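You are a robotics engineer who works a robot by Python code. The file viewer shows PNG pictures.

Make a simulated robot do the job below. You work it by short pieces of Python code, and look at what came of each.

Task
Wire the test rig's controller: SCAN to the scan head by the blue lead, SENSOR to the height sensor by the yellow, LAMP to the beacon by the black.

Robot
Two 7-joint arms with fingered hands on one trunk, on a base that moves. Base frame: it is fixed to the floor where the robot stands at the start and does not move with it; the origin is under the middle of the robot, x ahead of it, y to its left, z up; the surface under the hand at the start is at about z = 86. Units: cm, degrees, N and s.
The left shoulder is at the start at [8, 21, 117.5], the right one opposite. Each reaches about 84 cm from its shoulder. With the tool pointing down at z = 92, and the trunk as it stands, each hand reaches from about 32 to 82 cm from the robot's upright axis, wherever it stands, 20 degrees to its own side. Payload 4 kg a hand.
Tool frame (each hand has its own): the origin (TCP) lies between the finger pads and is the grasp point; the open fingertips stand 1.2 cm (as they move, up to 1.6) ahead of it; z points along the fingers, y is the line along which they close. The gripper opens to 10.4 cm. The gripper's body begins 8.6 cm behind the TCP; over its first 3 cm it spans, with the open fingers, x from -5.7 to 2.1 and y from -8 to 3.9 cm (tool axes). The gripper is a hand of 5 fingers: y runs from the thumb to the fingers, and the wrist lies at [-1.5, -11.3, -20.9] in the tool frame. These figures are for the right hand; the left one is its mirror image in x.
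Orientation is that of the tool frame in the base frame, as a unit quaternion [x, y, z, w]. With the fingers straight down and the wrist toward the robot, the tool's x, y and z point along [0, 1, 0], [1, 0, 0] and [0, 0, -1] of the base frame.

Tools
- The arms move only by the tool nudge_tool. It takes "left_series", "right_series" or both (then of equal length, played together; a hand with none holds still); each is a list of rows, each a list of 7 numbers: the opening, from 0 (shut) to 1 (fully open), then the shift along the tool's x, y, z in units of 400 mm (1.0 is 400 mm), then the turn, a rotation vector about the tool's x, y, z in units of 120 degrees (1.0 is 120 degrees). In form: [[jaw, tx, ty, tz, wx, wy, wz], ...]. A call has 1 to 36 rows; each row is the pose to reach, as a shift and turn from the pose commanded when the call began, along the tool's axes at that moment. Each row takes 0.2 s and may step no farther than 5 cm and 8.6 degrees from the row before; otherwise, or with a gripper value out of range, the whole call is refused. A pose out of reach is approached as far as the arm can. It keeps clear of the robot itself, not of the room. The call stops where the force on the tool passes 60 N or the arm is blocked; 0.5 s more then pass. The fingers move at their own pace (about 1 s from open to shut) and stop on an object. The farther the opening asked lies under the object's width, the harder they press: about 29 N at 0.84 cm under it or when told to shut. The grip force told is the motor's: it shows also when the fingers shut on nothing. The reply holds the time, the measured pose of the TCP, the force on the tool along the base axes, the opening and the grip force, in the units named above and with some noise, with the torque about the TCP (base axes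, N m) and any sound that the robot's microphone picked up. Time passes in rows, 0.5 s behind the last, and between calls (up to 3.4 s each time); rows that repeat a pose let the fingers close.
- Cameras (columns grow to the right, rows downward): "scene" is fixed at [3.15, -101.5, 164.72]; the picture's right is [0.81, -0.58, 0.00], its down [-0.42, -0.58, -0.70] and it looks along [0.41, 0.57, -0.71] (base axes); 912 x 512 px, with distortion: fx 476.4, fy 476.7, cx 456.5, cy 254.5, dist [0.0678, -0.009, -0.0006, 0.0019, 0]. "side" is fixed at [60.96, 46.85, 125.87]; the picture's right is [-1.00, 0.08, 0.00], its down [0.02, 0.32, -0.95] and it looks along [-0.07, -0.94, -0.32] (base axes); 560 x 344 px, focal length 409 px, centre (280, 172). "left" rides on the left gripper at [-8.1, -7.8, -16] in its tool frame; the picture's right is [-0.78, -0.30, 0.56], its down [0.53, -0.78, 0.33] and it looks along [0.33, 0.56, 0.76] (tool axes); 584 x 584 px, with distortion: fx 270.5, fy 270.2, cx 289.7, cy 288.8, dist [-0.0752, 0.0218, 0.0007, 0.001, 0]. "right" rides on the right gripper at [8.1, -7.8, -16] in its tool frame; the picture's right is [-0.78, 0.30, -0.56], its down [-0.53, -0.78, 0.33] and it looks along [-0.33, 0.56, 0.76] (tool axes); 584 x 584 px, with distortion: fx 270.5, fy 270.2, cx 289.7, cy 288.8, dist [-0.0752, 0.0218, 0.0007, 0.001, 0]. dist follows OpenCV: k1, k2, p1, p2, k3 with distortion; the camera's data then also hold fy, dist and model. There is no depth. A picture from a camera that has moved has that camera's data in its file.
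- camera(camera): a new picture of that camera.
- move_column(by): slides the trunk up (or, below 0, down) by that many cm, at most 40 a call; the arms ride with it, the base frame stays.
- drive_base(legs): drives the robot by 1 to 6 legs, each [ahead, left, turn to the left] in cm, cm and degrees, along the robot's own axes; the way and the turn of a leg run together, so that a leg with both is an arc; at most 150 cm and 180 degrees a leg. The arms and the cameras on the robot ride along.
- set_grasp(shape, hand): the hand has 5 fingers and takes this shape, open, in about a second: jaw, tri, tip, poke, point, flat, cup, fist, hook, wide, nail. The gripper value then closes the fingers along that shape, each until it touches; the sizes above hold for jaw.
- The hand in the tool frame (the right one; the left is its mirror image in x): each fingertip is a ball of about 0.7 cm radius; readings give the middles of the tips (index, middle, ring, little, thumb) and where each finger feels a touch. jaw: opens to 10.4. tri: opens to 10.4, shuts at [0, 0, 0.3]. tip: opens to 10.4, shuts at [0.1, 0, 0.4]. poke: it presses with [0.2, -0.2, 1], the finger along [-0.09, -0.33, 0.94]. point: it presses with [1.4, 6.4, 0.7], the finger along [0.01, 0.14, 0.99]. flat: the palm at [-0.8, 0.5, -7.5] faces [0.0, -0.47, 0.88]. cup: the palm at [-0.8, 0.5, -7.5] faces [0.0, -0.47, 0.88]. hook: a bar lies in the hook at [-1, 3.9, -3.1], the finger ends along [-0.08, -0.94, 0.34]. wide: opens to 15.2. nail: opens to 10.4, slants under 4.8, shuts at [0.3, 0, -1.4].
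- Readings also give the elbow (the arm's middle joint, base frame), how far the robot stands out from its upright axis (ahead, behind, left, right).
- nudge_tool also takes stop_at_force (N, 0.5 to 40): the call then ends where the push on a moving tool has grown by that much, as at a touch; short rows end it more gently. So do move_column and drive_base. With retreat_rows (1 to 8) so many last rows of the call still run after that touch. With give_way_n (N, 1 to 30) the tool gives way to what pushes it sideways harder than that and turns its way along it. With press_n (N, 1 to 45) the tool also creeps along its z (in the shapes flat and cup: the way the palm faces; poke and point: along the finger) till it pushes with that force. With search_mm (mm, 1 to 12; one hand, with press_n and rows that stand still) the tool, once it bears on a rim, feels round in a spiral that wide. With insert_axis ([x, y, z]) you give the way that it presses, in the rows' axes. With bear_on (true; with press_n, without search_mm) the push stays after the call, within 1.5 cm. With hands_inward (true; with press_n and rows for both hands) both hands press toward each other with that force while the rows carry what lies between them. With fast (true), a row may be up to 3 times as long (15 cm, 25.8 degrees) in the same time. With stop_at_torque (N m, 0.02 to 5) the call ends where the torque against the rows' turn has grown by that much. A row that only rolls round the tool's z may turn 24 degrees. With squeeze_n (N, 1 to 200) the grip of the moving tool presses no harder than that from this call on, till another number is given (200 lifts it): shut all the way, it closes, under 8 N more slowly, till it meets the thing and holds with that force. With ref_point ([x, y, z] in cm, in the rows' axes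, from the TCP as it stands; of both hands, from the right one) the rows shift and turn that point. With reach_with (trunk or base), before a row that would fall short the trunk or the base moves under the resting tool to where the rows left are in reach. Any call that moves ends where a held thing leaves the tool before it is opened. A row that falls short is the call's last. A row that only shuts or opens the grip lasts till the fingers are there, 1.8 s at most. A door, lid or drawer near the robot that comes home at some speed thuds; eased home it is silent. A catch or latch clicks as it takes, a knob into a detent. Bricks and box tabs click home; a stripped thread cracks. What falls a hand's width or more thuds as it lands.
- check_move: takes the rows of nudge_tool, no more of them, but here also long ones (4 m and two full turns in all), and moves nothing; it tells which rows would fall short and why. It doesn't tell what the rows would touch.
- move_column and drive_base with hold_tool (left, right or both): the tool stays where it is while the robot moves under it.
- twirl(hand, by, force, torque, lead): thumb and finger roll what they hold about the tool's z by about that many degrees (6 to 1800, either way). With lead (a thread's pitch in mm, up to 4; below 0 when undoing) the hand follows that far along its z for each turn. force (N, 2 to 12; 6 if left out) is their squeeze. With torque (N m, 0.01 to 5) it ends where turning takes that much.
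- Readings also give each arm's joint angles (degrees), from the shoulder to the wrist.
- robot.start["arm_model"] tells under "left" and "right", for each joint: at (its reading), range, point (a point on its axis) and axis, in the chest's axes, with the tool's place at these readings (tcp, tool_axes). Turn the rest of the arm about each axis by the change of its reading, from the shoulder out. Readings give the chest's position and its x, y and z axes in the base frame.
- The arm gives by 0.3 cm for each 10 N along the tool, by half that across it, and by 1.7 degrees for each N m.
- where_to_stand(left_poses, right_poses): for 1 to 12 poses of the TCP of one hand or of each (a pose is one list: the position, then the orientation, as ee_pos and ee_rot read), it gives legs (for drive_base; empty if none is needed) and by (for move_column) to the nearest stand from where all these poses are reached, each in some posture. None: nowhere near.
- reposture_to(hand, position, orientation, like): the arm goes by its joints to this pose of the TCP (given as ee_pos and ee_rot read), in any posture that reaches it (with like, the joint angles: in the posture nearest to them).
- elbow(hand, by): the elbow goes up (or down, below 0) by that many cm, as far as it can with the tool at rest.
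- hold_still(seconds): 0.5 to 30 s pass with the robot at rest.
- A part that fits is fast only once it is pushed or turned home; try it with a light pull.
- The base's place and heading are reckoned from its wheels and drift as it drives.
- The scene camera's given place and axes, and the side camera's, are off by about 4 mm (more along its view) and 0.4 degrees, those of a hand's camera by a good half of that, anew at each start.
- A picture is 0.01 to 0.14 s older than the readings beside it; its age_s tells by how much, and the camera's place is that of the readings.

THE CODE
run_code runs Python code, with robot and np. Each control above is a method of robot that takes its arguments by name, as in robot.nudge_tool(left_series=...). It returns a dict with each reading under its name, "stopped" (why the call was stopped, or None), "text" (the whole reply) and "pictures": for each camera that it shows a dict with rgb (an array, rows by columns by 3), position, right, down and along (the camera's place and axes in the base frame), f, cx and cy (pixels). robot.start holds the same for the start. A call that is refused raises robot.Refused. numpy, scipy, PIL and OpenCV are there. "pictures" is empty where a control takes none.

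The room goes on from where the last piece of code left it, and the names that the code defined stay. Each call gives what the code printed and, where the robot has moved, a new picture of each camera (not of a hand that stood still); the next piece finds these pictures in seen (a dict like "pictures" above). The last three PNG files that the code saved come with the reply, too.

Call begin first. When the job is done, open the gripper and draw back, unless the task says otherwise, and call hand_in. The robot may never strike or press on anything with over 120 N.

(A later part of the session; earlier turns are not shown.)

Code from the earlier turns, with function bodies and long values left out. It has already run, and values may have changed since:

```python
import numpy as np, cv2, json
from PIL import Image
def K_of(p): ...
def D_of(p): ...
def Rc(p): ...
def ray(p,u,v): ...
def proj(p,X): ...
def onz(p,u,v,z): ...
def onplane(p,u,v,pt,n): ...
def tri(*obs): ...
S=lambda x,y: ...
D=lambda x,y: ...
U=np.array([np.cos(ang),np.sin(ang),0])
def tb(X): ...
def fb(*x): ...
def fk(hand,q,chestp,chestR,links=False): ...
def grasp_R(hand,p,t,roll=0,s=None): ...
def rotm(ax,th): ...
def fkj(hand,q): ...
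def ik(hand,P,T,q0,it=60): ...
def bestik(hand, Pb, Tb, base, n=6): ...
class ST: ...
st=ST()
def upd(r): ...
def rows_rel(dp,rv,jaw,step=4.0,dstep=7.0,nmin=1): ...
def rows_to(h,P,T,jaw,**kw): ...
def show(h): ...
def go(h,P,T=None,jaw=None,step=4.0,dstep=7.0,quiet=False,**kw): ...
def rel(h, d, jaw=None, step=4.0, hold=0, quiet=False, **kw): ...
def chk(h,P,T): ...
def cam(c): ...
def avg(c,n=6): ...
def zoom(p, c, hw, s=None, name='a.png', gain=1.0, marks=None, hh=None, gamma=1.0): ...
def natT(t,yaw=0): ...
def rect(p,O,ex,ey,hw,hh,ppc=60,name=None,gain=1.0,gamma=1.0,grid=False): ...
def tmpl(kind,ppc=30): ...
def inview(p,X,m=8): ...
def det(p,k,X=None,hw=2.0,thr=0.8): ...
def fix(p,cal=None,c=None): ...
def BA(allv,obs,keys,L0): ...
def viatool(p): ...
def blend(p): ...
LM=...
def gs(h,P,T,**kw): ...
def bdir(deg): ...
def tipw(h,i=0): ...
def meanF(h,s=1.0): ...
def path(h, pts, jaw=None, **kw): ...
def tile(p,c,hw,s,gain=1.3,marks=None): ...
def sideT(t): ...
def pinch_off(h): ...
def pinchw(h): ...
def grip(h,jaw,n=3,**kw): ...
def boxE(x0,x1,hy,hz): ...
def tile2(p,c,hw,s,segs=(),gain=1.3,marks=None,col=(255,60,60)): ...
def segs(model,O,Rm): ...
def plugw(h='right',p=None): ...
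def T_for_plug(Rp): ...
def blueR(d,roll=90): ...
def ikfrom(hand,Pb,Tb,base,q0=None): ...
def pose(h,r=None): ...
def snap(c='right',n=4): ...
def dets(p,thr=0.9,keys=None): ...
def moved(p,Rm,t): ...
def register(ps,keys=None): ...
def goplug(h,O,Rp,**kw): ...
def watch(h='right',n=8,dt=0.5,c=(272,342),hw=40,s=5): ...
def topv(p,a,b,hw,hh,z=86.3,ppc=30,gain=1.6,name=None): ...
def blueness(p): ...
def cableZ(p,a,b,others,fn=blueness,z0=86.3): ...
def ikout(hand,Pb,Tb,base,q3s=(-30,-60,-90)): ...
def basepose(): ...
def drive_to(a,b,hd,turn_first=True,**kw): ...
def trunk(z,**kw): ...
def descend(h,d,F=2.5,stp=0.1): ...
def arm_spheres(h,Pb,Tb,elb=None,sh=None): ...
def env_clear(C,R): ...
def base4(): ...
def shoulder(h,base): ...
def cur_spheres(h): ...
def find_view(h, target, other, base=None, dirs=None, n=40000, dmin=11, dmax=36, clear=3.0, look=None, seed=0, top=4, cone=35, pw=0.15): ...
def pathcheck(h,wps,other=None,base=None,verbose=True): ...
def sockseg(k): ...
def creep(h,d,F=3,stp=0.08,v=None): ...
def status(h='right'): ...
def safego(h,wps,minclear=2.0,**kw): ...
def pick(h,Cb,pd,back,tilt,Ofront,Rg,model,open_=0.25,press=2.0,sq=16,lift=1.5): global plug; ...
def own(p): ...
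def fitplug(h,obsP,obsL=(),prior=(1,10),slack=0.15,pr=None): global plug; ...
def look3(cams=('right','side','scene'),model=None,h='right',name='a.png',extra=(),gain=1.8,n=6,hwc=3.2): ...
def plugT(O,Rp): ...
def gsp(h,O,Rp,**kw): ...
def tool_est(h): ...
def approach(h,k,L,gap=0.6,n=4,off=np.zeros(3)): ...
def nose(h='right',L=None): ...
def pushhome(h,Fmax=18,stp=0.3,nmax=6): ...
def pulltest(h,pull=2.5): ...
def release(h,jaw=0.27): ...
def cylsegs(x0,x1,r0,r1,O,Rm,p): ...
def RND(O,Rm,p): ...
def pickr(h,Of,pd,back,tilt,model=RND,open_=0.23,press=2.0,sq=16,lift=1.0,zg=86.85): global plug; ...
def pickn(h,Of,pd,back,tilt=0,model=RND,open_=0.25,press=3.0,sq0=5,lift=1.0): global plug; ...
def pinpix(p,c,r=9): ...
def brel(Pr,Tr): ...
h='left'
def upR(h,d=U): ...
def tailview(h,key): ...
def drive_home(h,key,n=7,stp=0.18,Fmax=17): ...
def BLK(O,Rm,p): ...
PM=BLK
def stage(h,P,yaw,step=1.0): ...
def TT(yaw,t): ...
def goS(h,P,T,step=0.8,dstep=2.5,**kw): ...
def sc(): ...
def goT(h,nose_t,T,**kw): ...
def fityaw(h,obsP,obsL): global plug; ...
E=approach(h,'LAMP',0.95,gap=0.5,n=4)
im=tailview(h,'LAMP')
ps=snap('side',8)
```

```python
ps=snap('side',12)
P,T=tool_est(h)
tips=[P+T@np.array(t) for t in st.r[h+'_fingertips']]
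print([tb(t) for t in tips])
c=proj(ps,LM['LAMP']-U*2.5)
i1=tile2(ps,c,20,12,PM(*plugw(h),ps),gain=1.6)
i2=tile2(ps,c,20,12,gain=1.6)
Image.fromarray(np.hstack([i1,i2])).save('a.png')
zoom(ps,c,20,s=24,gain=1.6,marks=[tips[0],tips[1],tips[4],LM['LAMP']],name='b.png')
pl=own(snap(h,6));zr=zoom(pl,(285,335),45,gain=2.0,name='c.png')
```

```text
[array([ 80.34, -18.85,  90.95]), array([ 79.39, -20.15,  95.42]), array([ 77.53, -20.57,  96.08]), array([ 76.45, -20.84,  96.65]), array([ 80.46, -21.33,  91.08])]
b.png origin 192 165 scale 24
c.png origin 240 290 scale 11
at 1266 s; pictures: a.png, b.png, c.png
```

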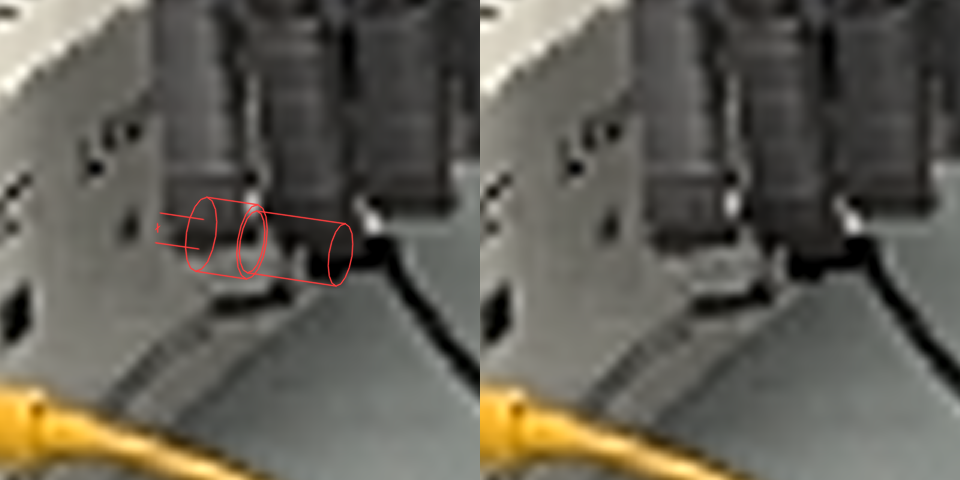

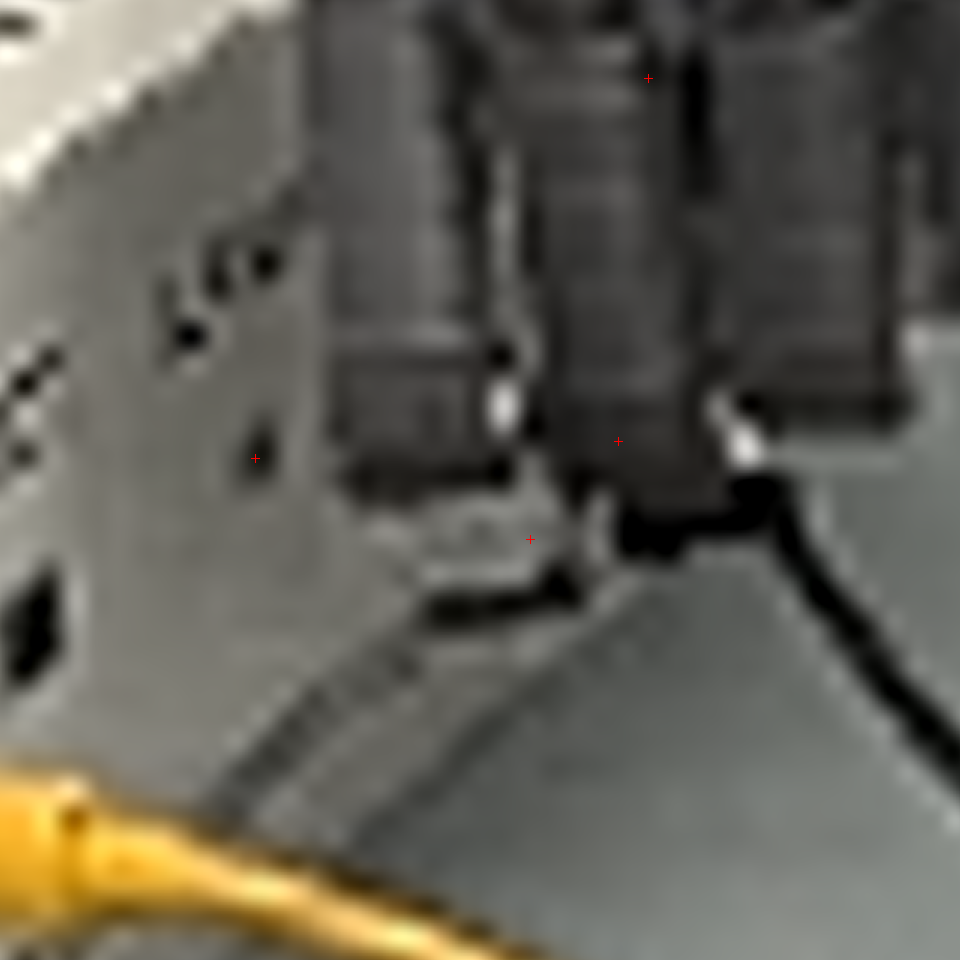

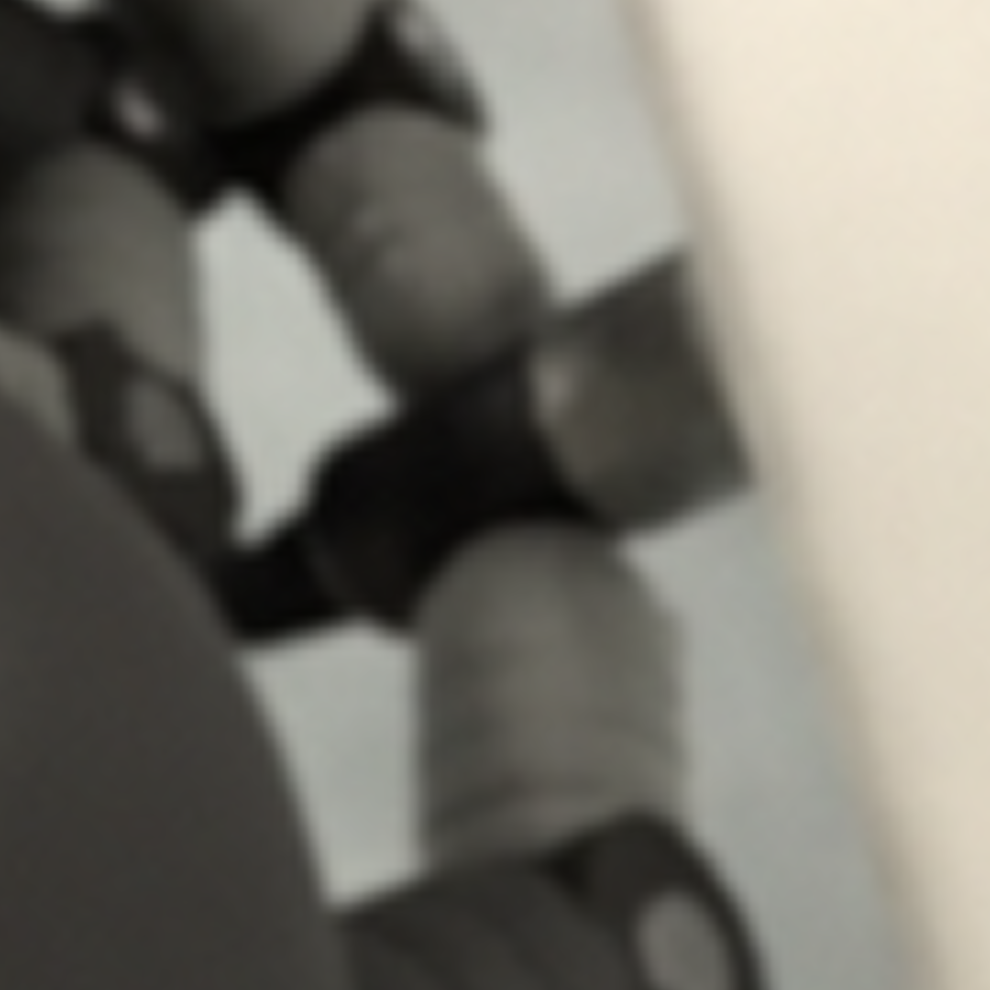

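```python
e=E[-3:].mean(0);print(e)
r=creep(h,-e[0]+0.45,F=2,stp=0.05);print(r.get('stopped'));status(h)
ims=[tailview(h,'LAMP')]
for k in range(2):
    if tb(st.r[h+'_mean force'])[0]<-4.0: break
    r=creep(h,0.14,F=3.5,stp=0.03);print(r.get('stopped'));status(h);ims.append(tailview(h,'LAMP'))
Image.fromarray(np.hstack(ims)).save('b.png')
```

```text
[-0.56  0.02  0.04]
STOPPED: stopped in row 21 (left hand): the force on the tool changed by as much as was asked; the commanded pose now lies on the row's line, as far along as the tool got
stopped in row 21 (left hand): the force on the tool changed by as much as was asked; the commanded pose now lies on the row's line, as far along as the tool got
F [-1.54 -0.2  -0.17] M [ 0.01 -0.02  0.01] nose [ 84.12 -19.97  91.17] tips [-0.31  1.03 -1.4 ] [ 0.73 -0.17 -5.87] [-0.3  -1.37 -1.47] w 0.78
None
F [-2.91  0.5   0.  ] M [ 0.01 -0.01 -0.02] nose [ 84.19 -19.97  91.11] tips [-0.31  1.03 -1.4 ] [ 0.73 -0.17 -5.87] [-0.3  -1.37 -1.47] w 0.78
None
F [-5.07  0.79 -0.44] M [ 0.03 -0.08  0.  ] nose [ 84.4  -20.08  91.08] tips [-0.31  1.03 -1.4 ] [ 0.73 -0.17 -5.87] [-0.23 -1.41 -1.48] w 0.78
at 1276 s; pictures: scene, left, side, b.png
```

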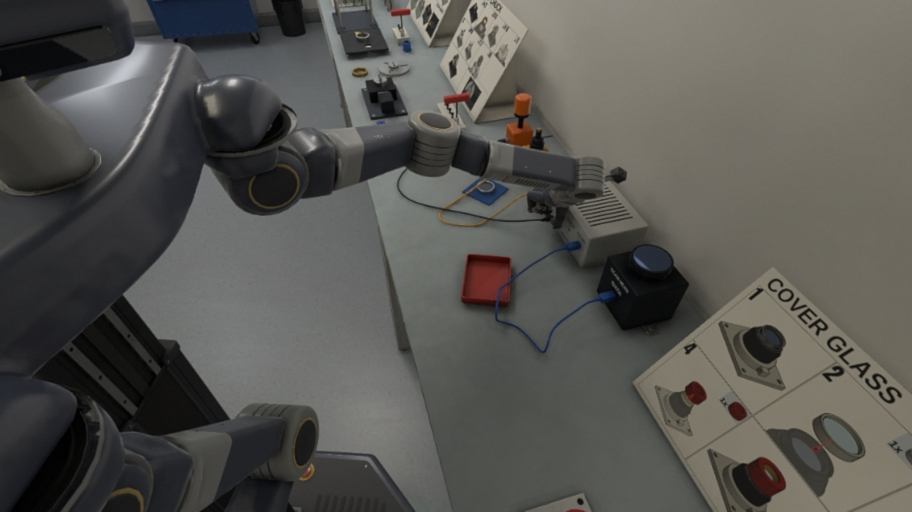

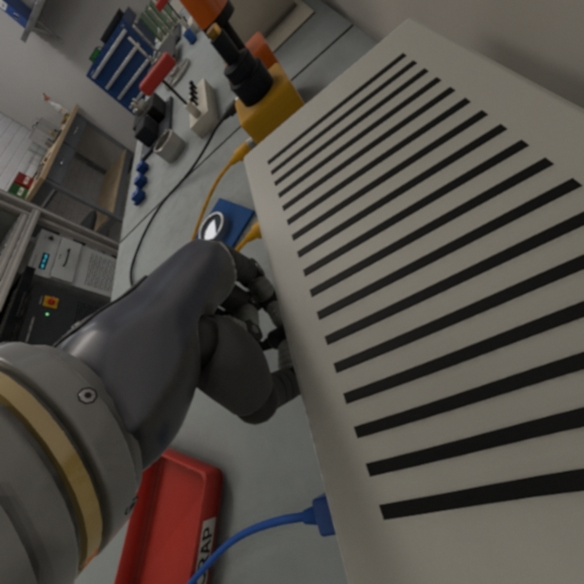

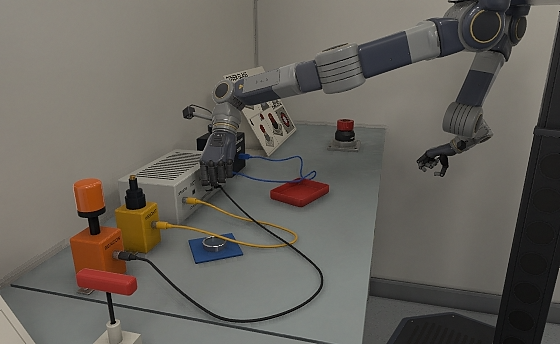

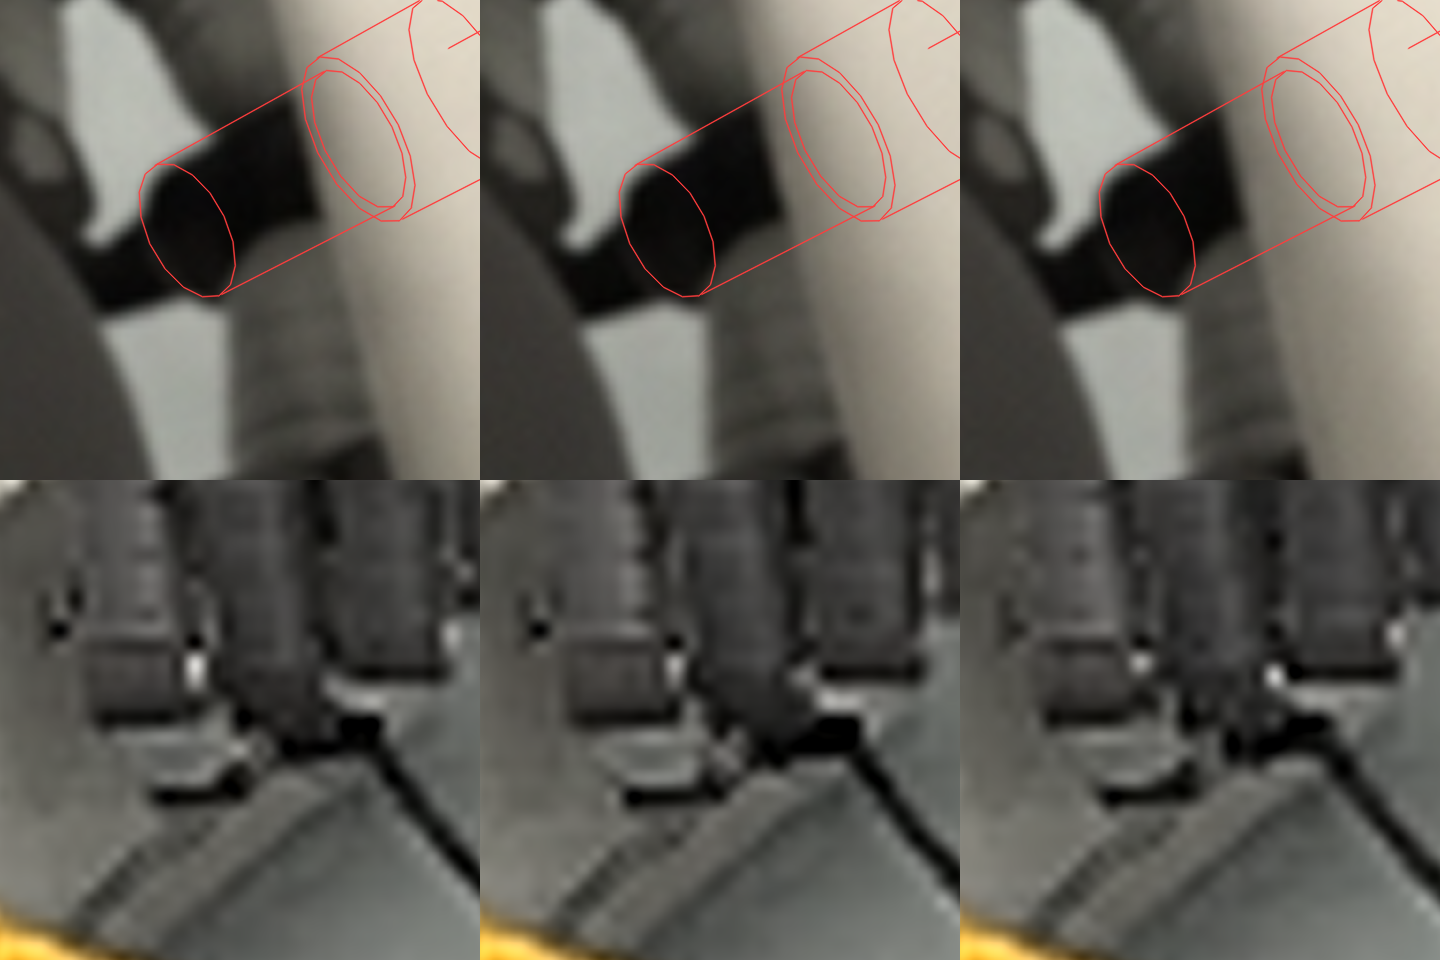

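```python
grip(h,0,n=3,squeeze_n=12);status(h)
hd=drive_home(h,'LAMP');print('snap',hd)
```

```text
w 0.74 g 11.9 tips [-0.4, 0.98, -1.4] [0.73, -0.17, -5.87] [-0.24, -1.29, -1.54] touch [[-0.34, 0.6, -1.25], None, None, None, [-0.19, -0.81, -1.41]] F [-5.21  0.28 -0.21]
F [-4.55  0.39 -0.14] M [-0.   -0.05  0.01] nose [ 84.42 -20.09  91.08] tips [-0.4   0.98 -1.4 ] [ 0.73 -0.17 -5.87] [-0.24 -1.29 -1.54] w 0.74
F [-5.4  -0.19  0.14] M [-0.01 -0.08 -0.01] nose [ 84.49 -19.92  91.09] tips [-0.4   0.98 -1.4 ] [ 0.73 -0.17 -5.87] [-0.24 -1.29 -1.54] w 0.74
F [-7.86  0.92  0.16] M [-0.02 -0.11  0.  ] nose [ 84.63 -19.89  91.18] tips [-0.39  1.03 -1.26] [ 0.73 -0.17 -5.87] [-0.24 -1.29 -1.54] w 0.73
F [-10.73   0.28   0.02] M [ 0.   -0.18 -0.02] nose [ 84.66 -19.96  91.06] tips [-0.39  1.03 -1.26] [ 0.73 -0.17 -5.87] [-0.24 -1.29 -1.54] w 0.73
>> heard: snap
F [-8.91  0.66  0.08] M [-0.01 -0.12  0.04] nose [ 84.99 -19.9   91.19] tips [-0.39  1.03 -1.26] [ 0.73 -0.17 -5.87] [-0.3  -1.32 -1.51] w 0.74
snap True
at 1285 s; pictures: scene, left, side, b.png
```

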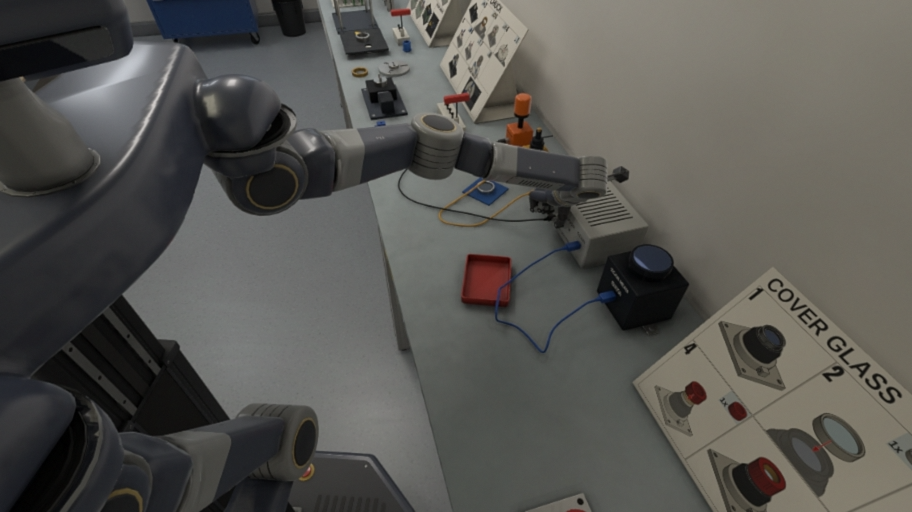

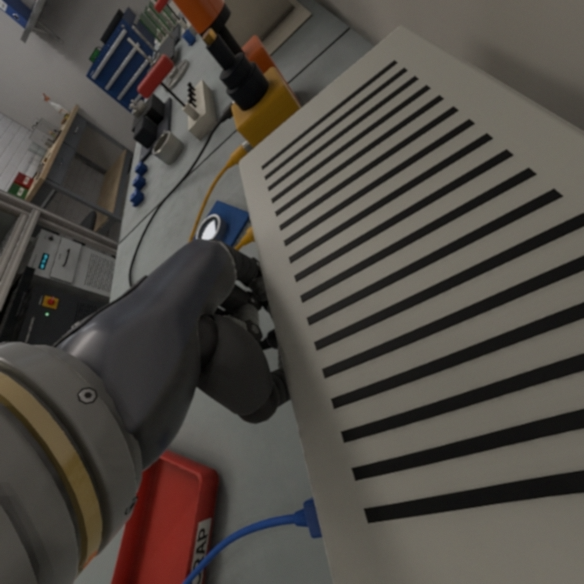

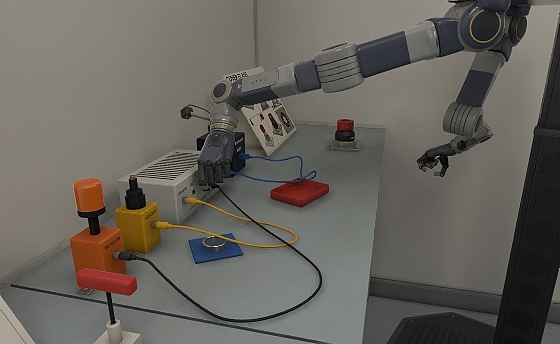

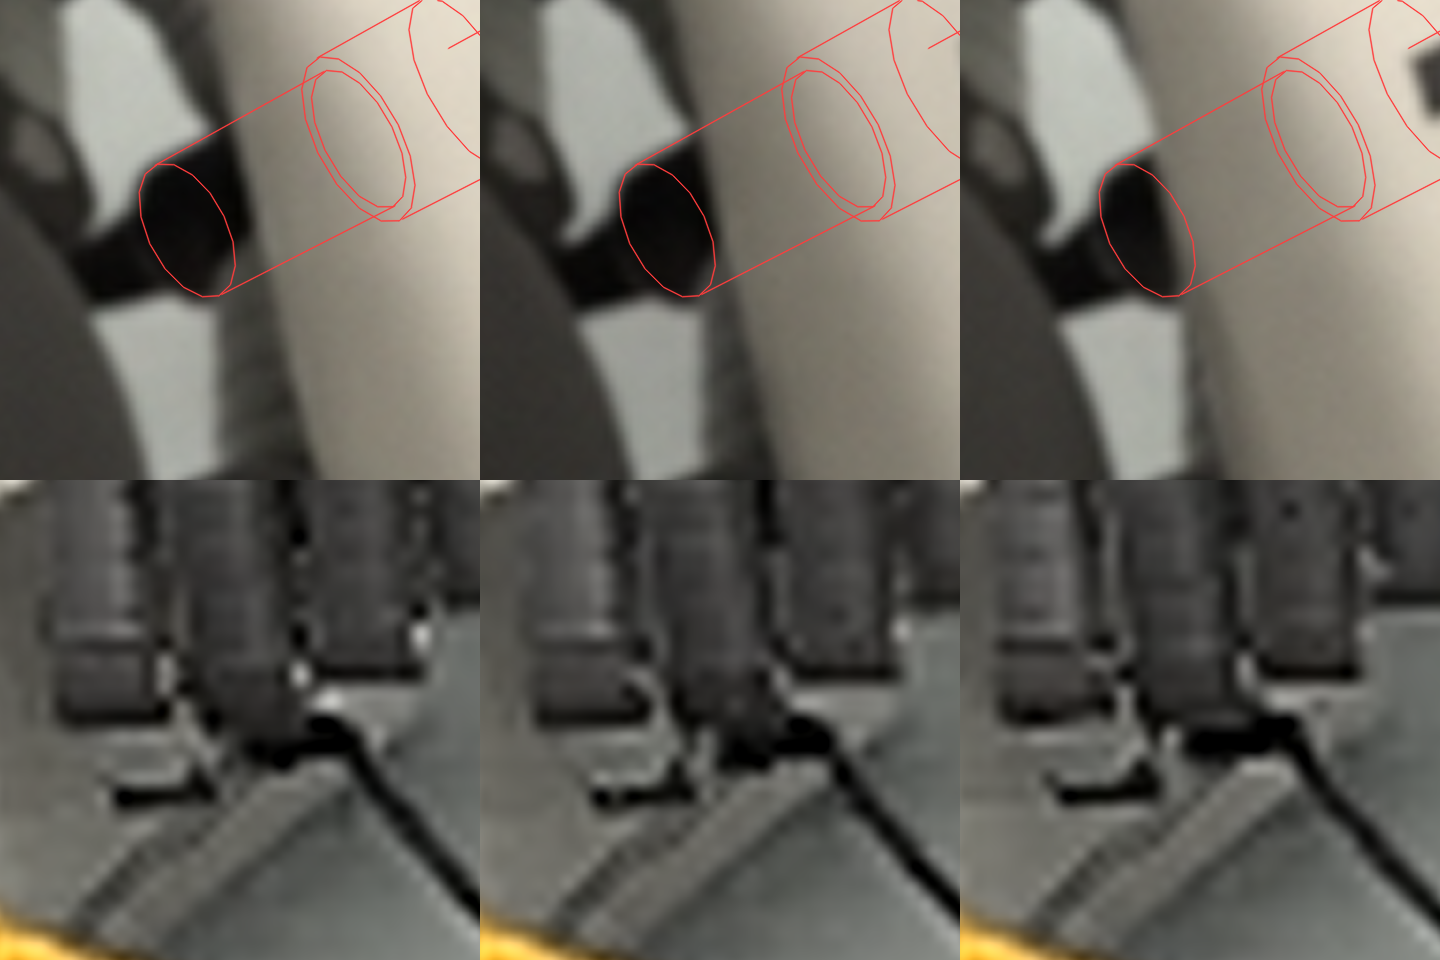

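```python
pulltest(h)
release(h)
```

```text
F [-1.96  0.35  0.13] M [ 0.01 -0.03  0.01] nose [ 84.85 -20.    91.24] tips [-0.39  0.97 -1.43] [ 0.73 -0.17 -5.87] [-0.42 -1.3  -1.44] w 0.69
F [0.75 0.34 0.35] M [-0.01  0.02 -0.01] nose [ 84.8  -20.    91.23] tips [-0.39  0.97 -1.43] [ 0.73 -0.17 -5.87] [-0.37 -1.33 -1.39] w 0.7
F [ 1.8  -0.09  0.47] M [ 0.03  0.03 -0.04] nose [ 84.63 -20.03  91.18] tips [-0.37  0.93 -1.42] [ 0.73 -0.17 -5.87] [-0.51 -1.49 -1.43] w 0.7
F [ 3.26 -0.28  0.83] M [0.   0.05 0.  ] nose [ 84.67 -20.03  91.18] tips [-0.44  0.92 -1.38] [ 0.73 -0.17 -5.87] [-0.37 -1.45 -1.45] w 0.7
w 2.79 g 0.2 tips [-0.21, 2.14, -1.32] [0.96, -0.4, -4.72] [-0.16, -2.24, -1.48] touch None F [ 0.85 -0.12  0.22]
left bench [ 76.93 -19.81  98.08] F [-0.52  0.88  0.2 ] w 2.79 g 0.1 q [54.6, 80.8, -91.2, 57.6, 49.9, -101.4, 116.7] elb [ 48.7  -18.98 122.15]
at 1299 s; pictures: scene, left, side
```

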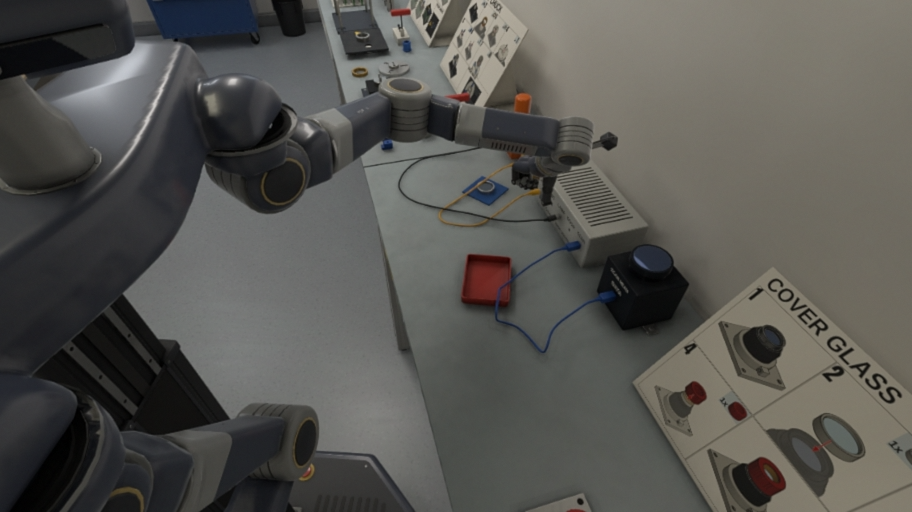

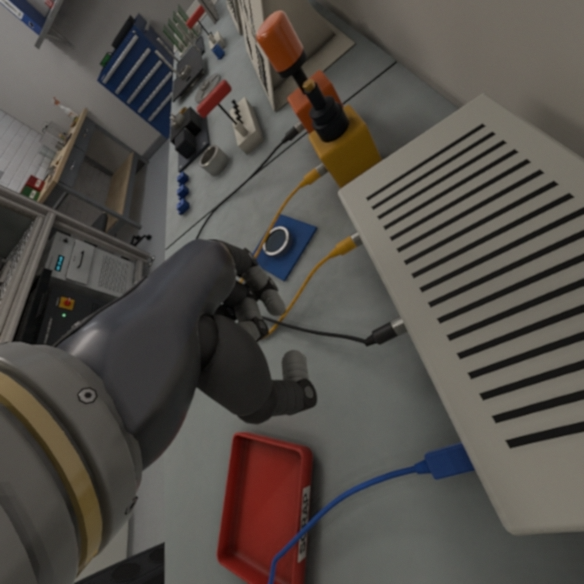

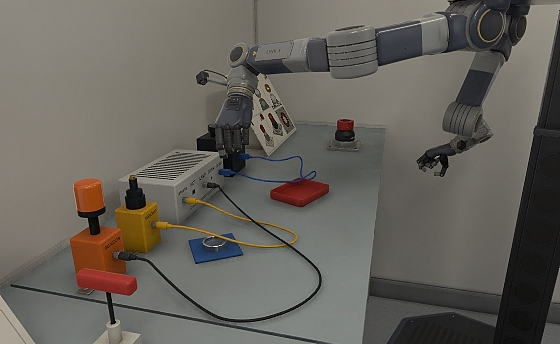

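```python
gs(h,fb(72.5,-14,99),grasp_R(h,U,0))
p=own(snap(h,6))
topv(p,80,-20,14,7,z=91.06,ppc=38,name='b.png')
ps=snap('side',10)
zoom(ps,(160,200),110,hh=75,gain=1.4,name='a.png')
```

```text
left bench [ 72.23 -14.18  99.16] F [-0.44  0.06 -0.7 ] w 2.79 g 0.0 q [70.2, 82.0, -92.9, 72.5, 49.3, -99.1, 111.5] elb [ 43.23 -12.94 122.55]
a.png origin 50 125 scale 4
at 1301 s; pictures: scene, left, side, b.png, a.png
```

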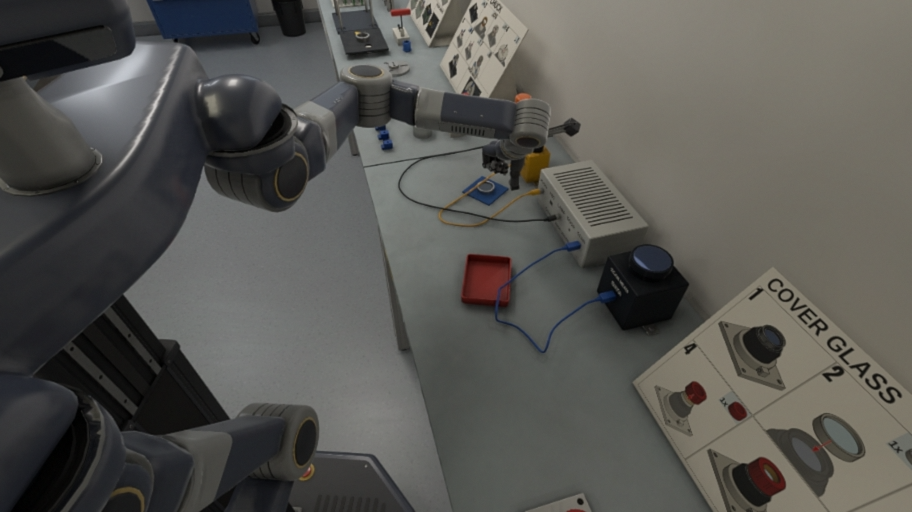

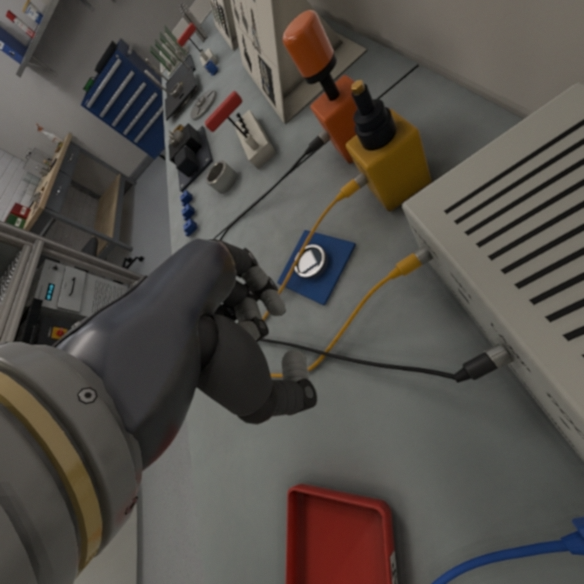

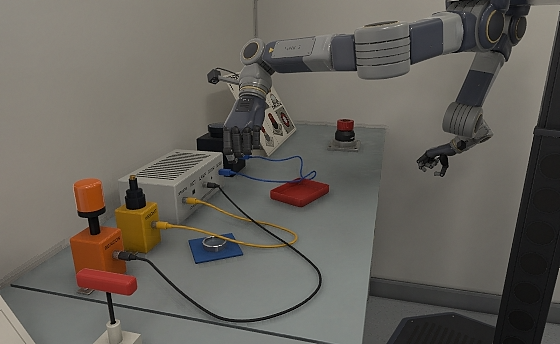

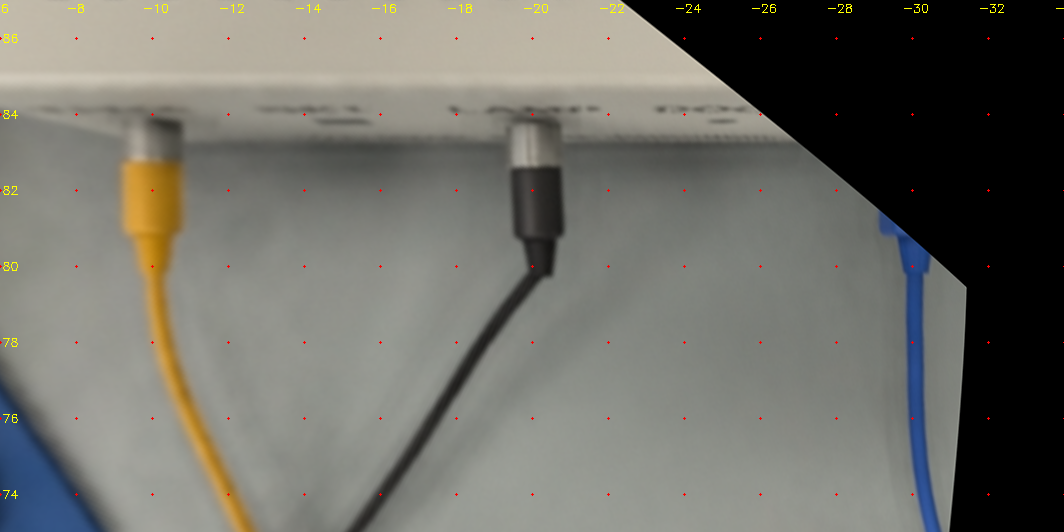

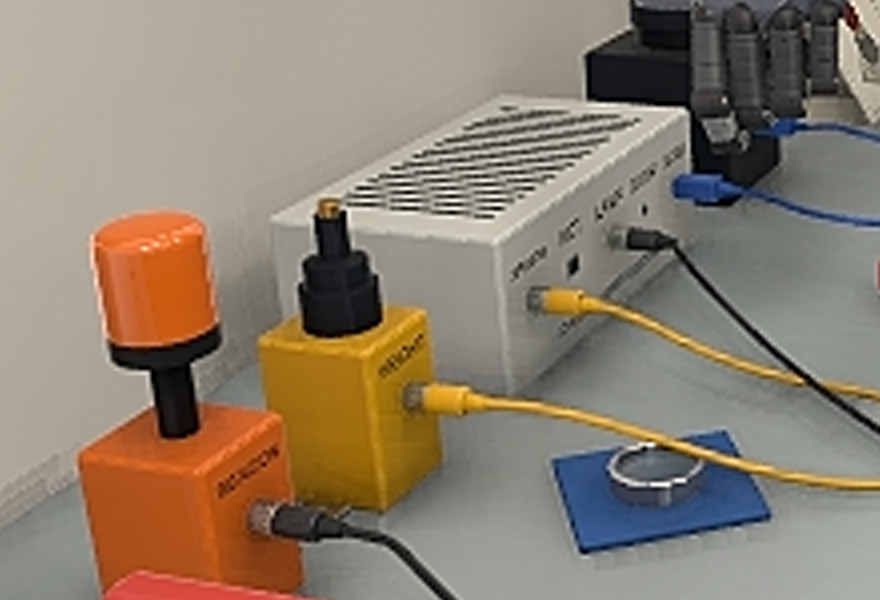

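```python
rel(h,[-8,0,10],step=2.5,stop_at_force=8)
grip(h,0.8,n=5)
print(st.r['text'][-1500:])
```

```text
left bench [ 64.53 -14.13 109.02] F [ 0.29 -0.22  0.1 ] w 2.79 g 0.1 q [83.0, 100.9, -92.9, 93.4, 68.2, -104.4, 116.5] elb [ 37.9   -9.76 132.28]
w 8.34 g 0.1 tips [0.01, 4.94, 0.42] [0.96, -0.4, -4.72] [-0.05, -5.03, 0.28] touch None F [-0.05 -0.3  -0.07]
time: 1307.8
left_ee_pos: [55.08, -36.42, 109.01]
left_ee_rot: [0.187, 0.982, -0.003, -0.002]
left_wrist_force: [0.4, 0.6, 1.0]
left_mean force: [-0.15, -0.26, -0.07]
left_moment: [-0.03, 0.0, 0.02]
left_width: 8.34
left_gripper_force: 0.1
left_shape: nail
left_fingertips: [[0.01, 4.94, 0.42], [0.96, -0.4, -4.72], [2.48, -0.74, -5.61], [3.69, -0.8, -6.2], [-0.05, -5.03, 0.28]]
left_joint angles: [83.0, 100.8, -92.9, 93.3, 68.2, -104.4, 116.5]
left_elbow: [32.29, -21.99, 132.34]
right_ee_pos: [-9.63, -95.09, 74.27]
right_ee_rot: [0.908, 0.408, 0.038, 0.083]
right_wrist_force: [0.1, 0.4, -0.3]
right_mean force: [0.02, 0.0, -0.05]
right_moment: [-0.01, 0.03, -0.01]
right_width: 2.8
right_gripper_force: 0.1
right_shape: nail
right_fingertips: [[0.19, 2.11, -1.44], [-0.82, -0.33, -4.69], [-2.5, -0.7, -5.46], [-3.62, -0.73, -6.17], [0.3, -2.13, -1.44]]
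right_joint angles: [106.7, -29.8, -15.1, 98.0, 41.4, -76.5, -105.8]
right_elbow: [-2.27, -65.03, 101.75]
left joints allow a turn about the tool's z of: [220.0, -30.0]
trunk travel left (down, up): [-64.3, 19.7]
robot x, y, heading: [-8.64, -53.52, -41.6]
stands out: [43.7, 27.0, 60.6, 38.4]
chest position: [-8.26, -53.28, 126.47]
chest axes: [[0.7502, -0.6612, -0.0014], [0.6612, 0.7502, -0.0012], [0.0019, 0.0, 1.0]]
at 1308 s; pictures: scene, left, side
```

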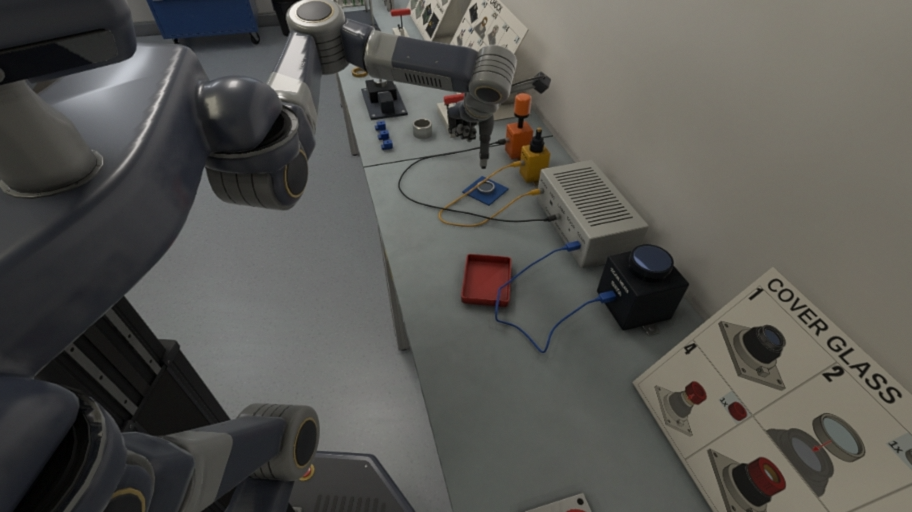

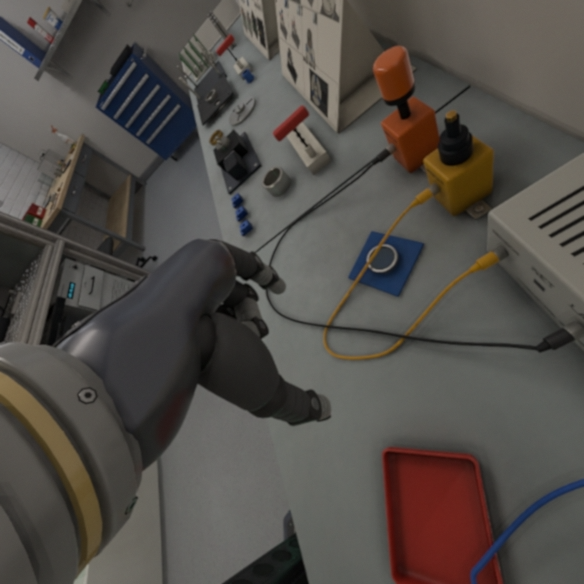

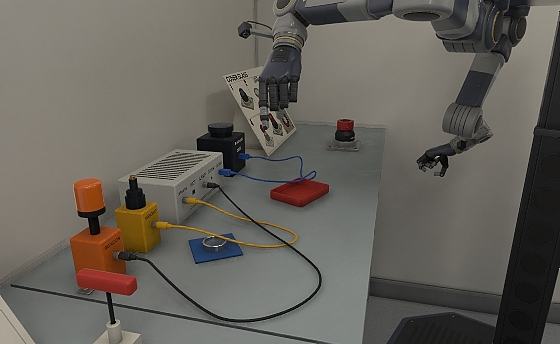

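```python
a0,b0,h0=basepose();print(a0,b0,h0)
drive_to(a0-16,b0,h0)
grip('right',0.6,n=4)
upd(robot.hold_still(seconds=3))
s0=robot.start['pictures']
print(s0.keys())
sc=snap('scene',6);sd=snap('side',6)
def crop(im,x0,y0,x1,y1,s): return cv2.resize(np.asarray(im).astype(np.uint8)[y0:y1,x0:x1],None,fx=s,fy=s,interpolation=cv2.INTER_CUBIC)
Image.fromarray(np.hstack([crop(s0['scene']['rgb'],340,40,720,400,2),crop(sc['rgb'],340,40,720,400,2)])).save('a.png')
Image.fromarray(np.hstack([crop(s0['side']['rgb'],0,60,400,344,2),crop(sd['rgb'],0,60,400,344,2)])).save('b.png')
zoom(sc,(575,250),70,gain=1.5,name='c.png')
```

```text
11.566969615673237 -53.44813899354922 -20.179257492778277
base [ -4.19 -53.6  -20.08] chest z 126.57
w 6.23 g 0.1 tips [-0.04, 3.76, -0.4] [-0.82, -0.33, -4.69] [-0.04, -3.87, -0.41] touch None F [0.03 0.1  0.  ]
dict_keys(['scene', 'right', 'left', 'side'])
c.png origin 505 180 scale 7
at 1314 s; pictures: scene, right, left, side, a.png, b.png, c.png
```

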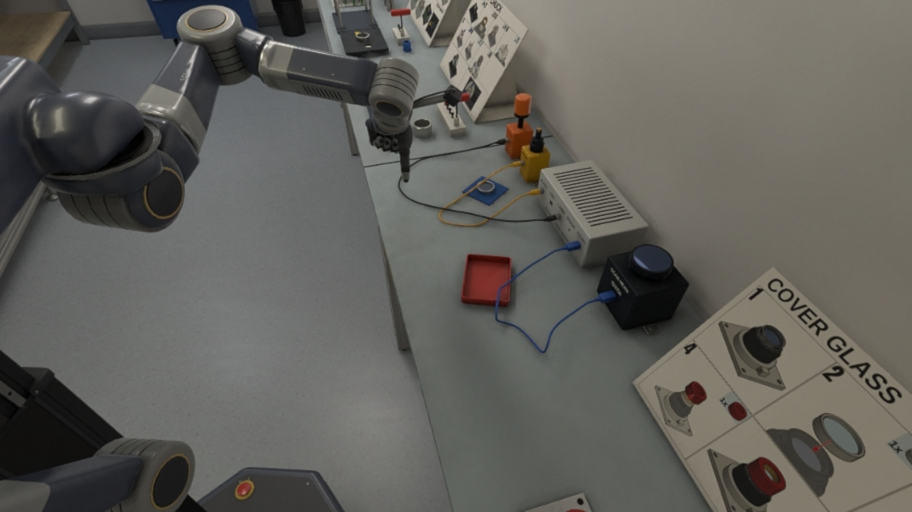

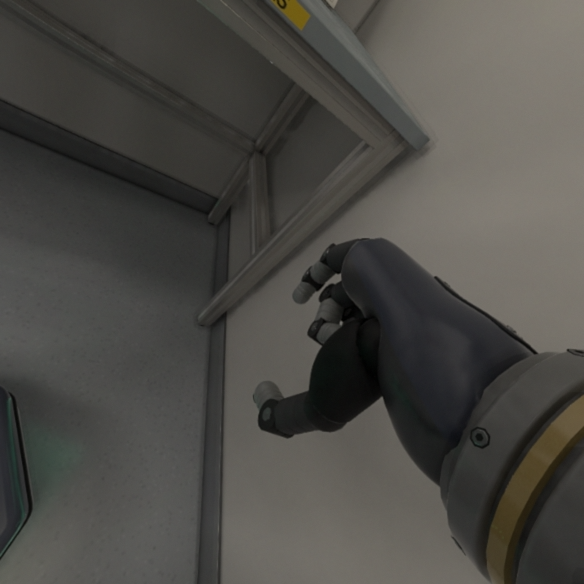

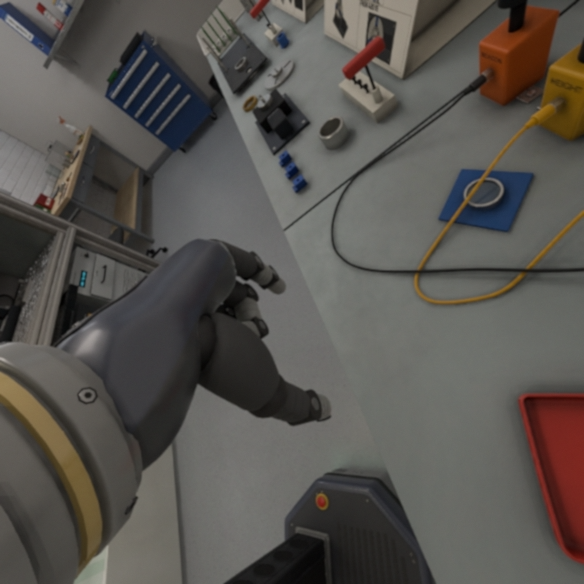

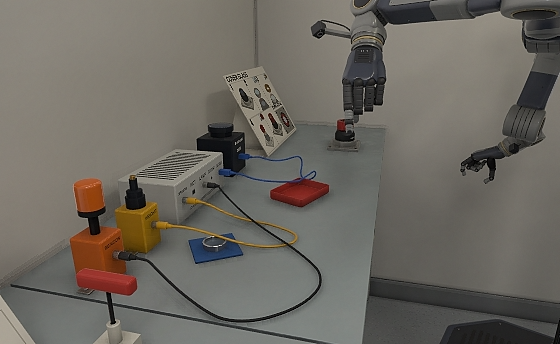

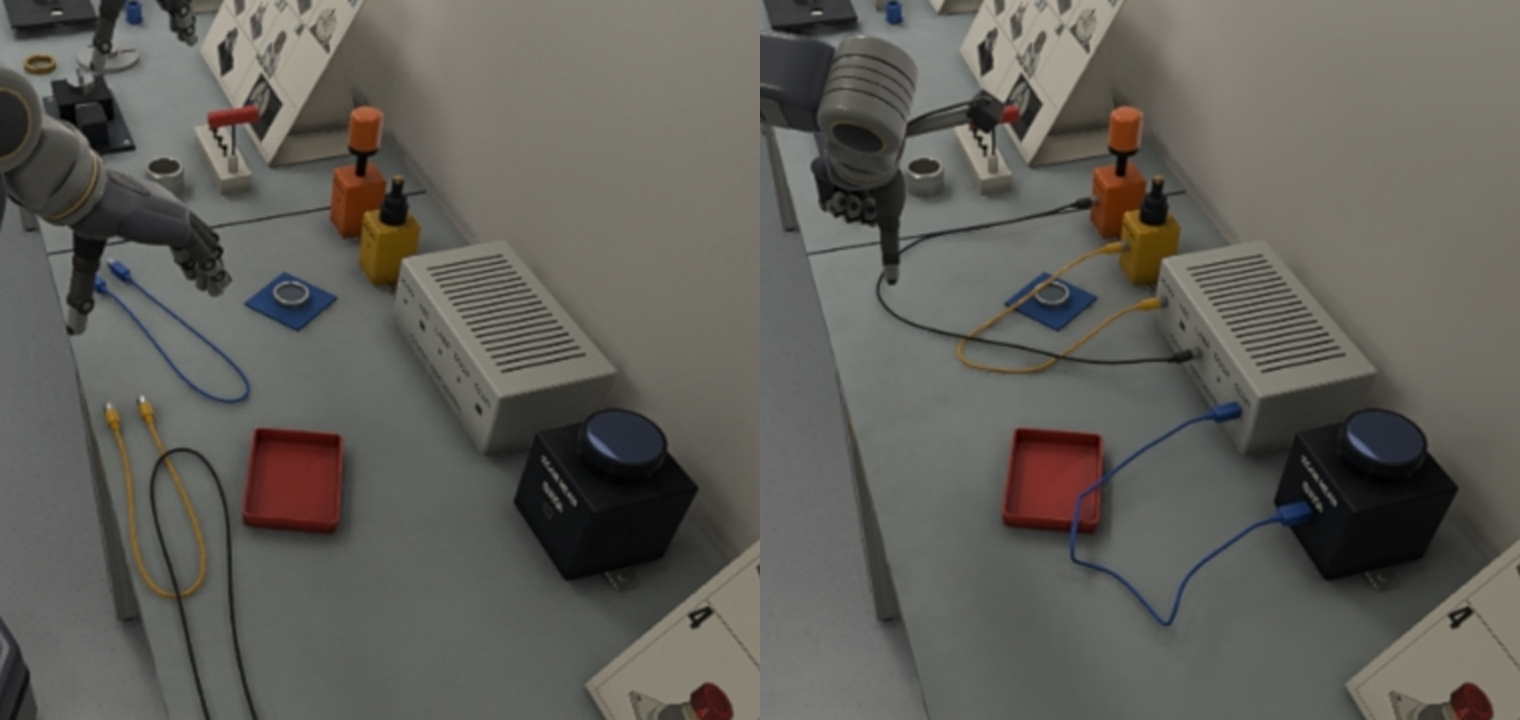

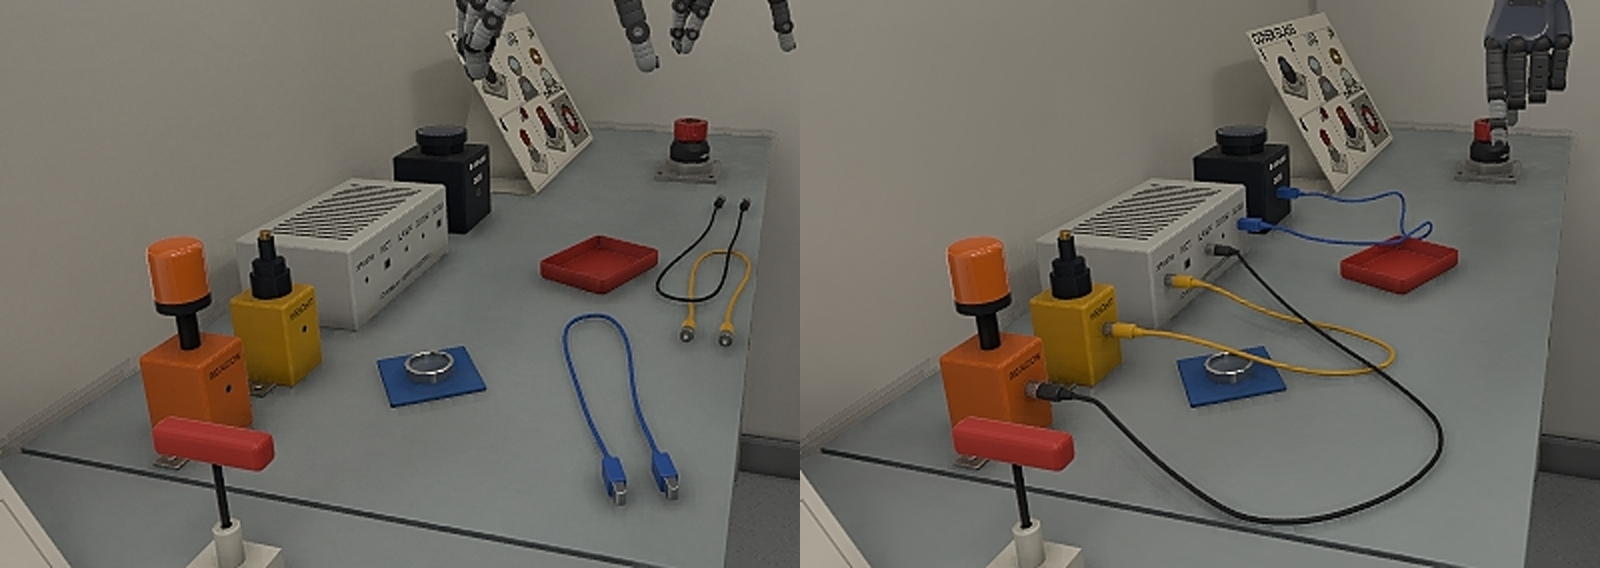

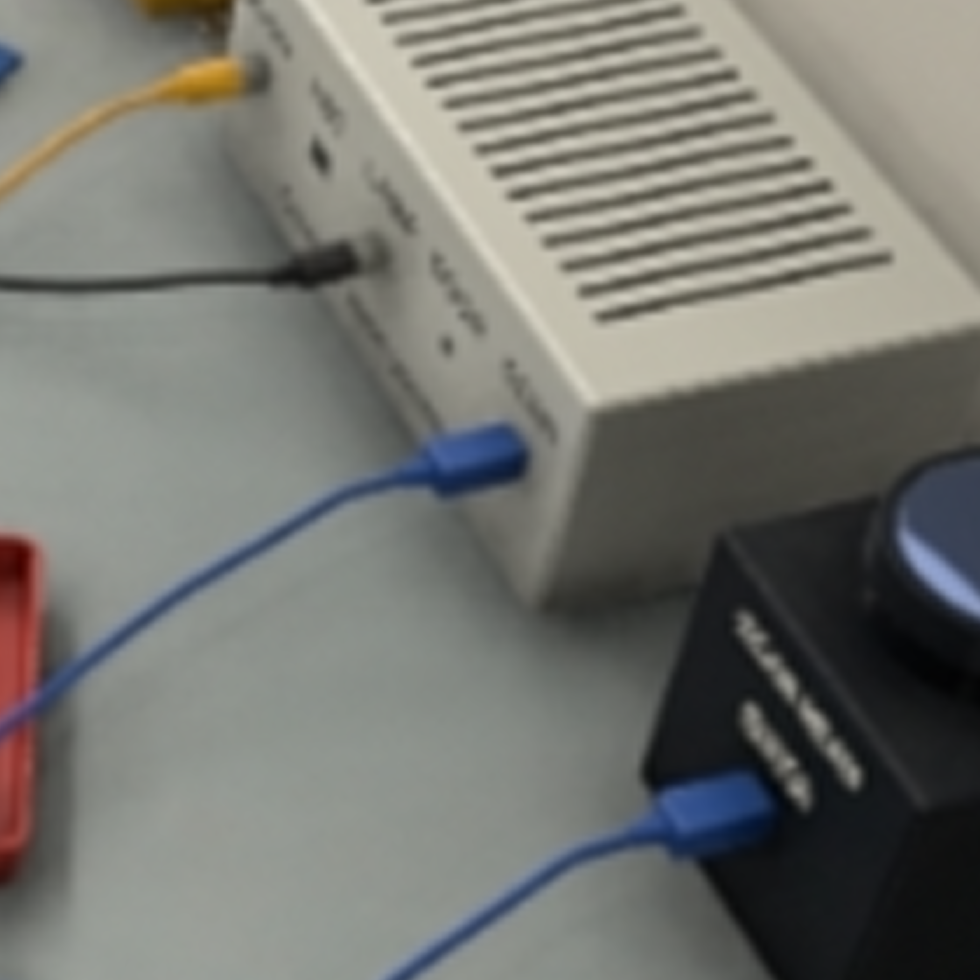

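Request:
hand_in()

```text
Handed in.
```

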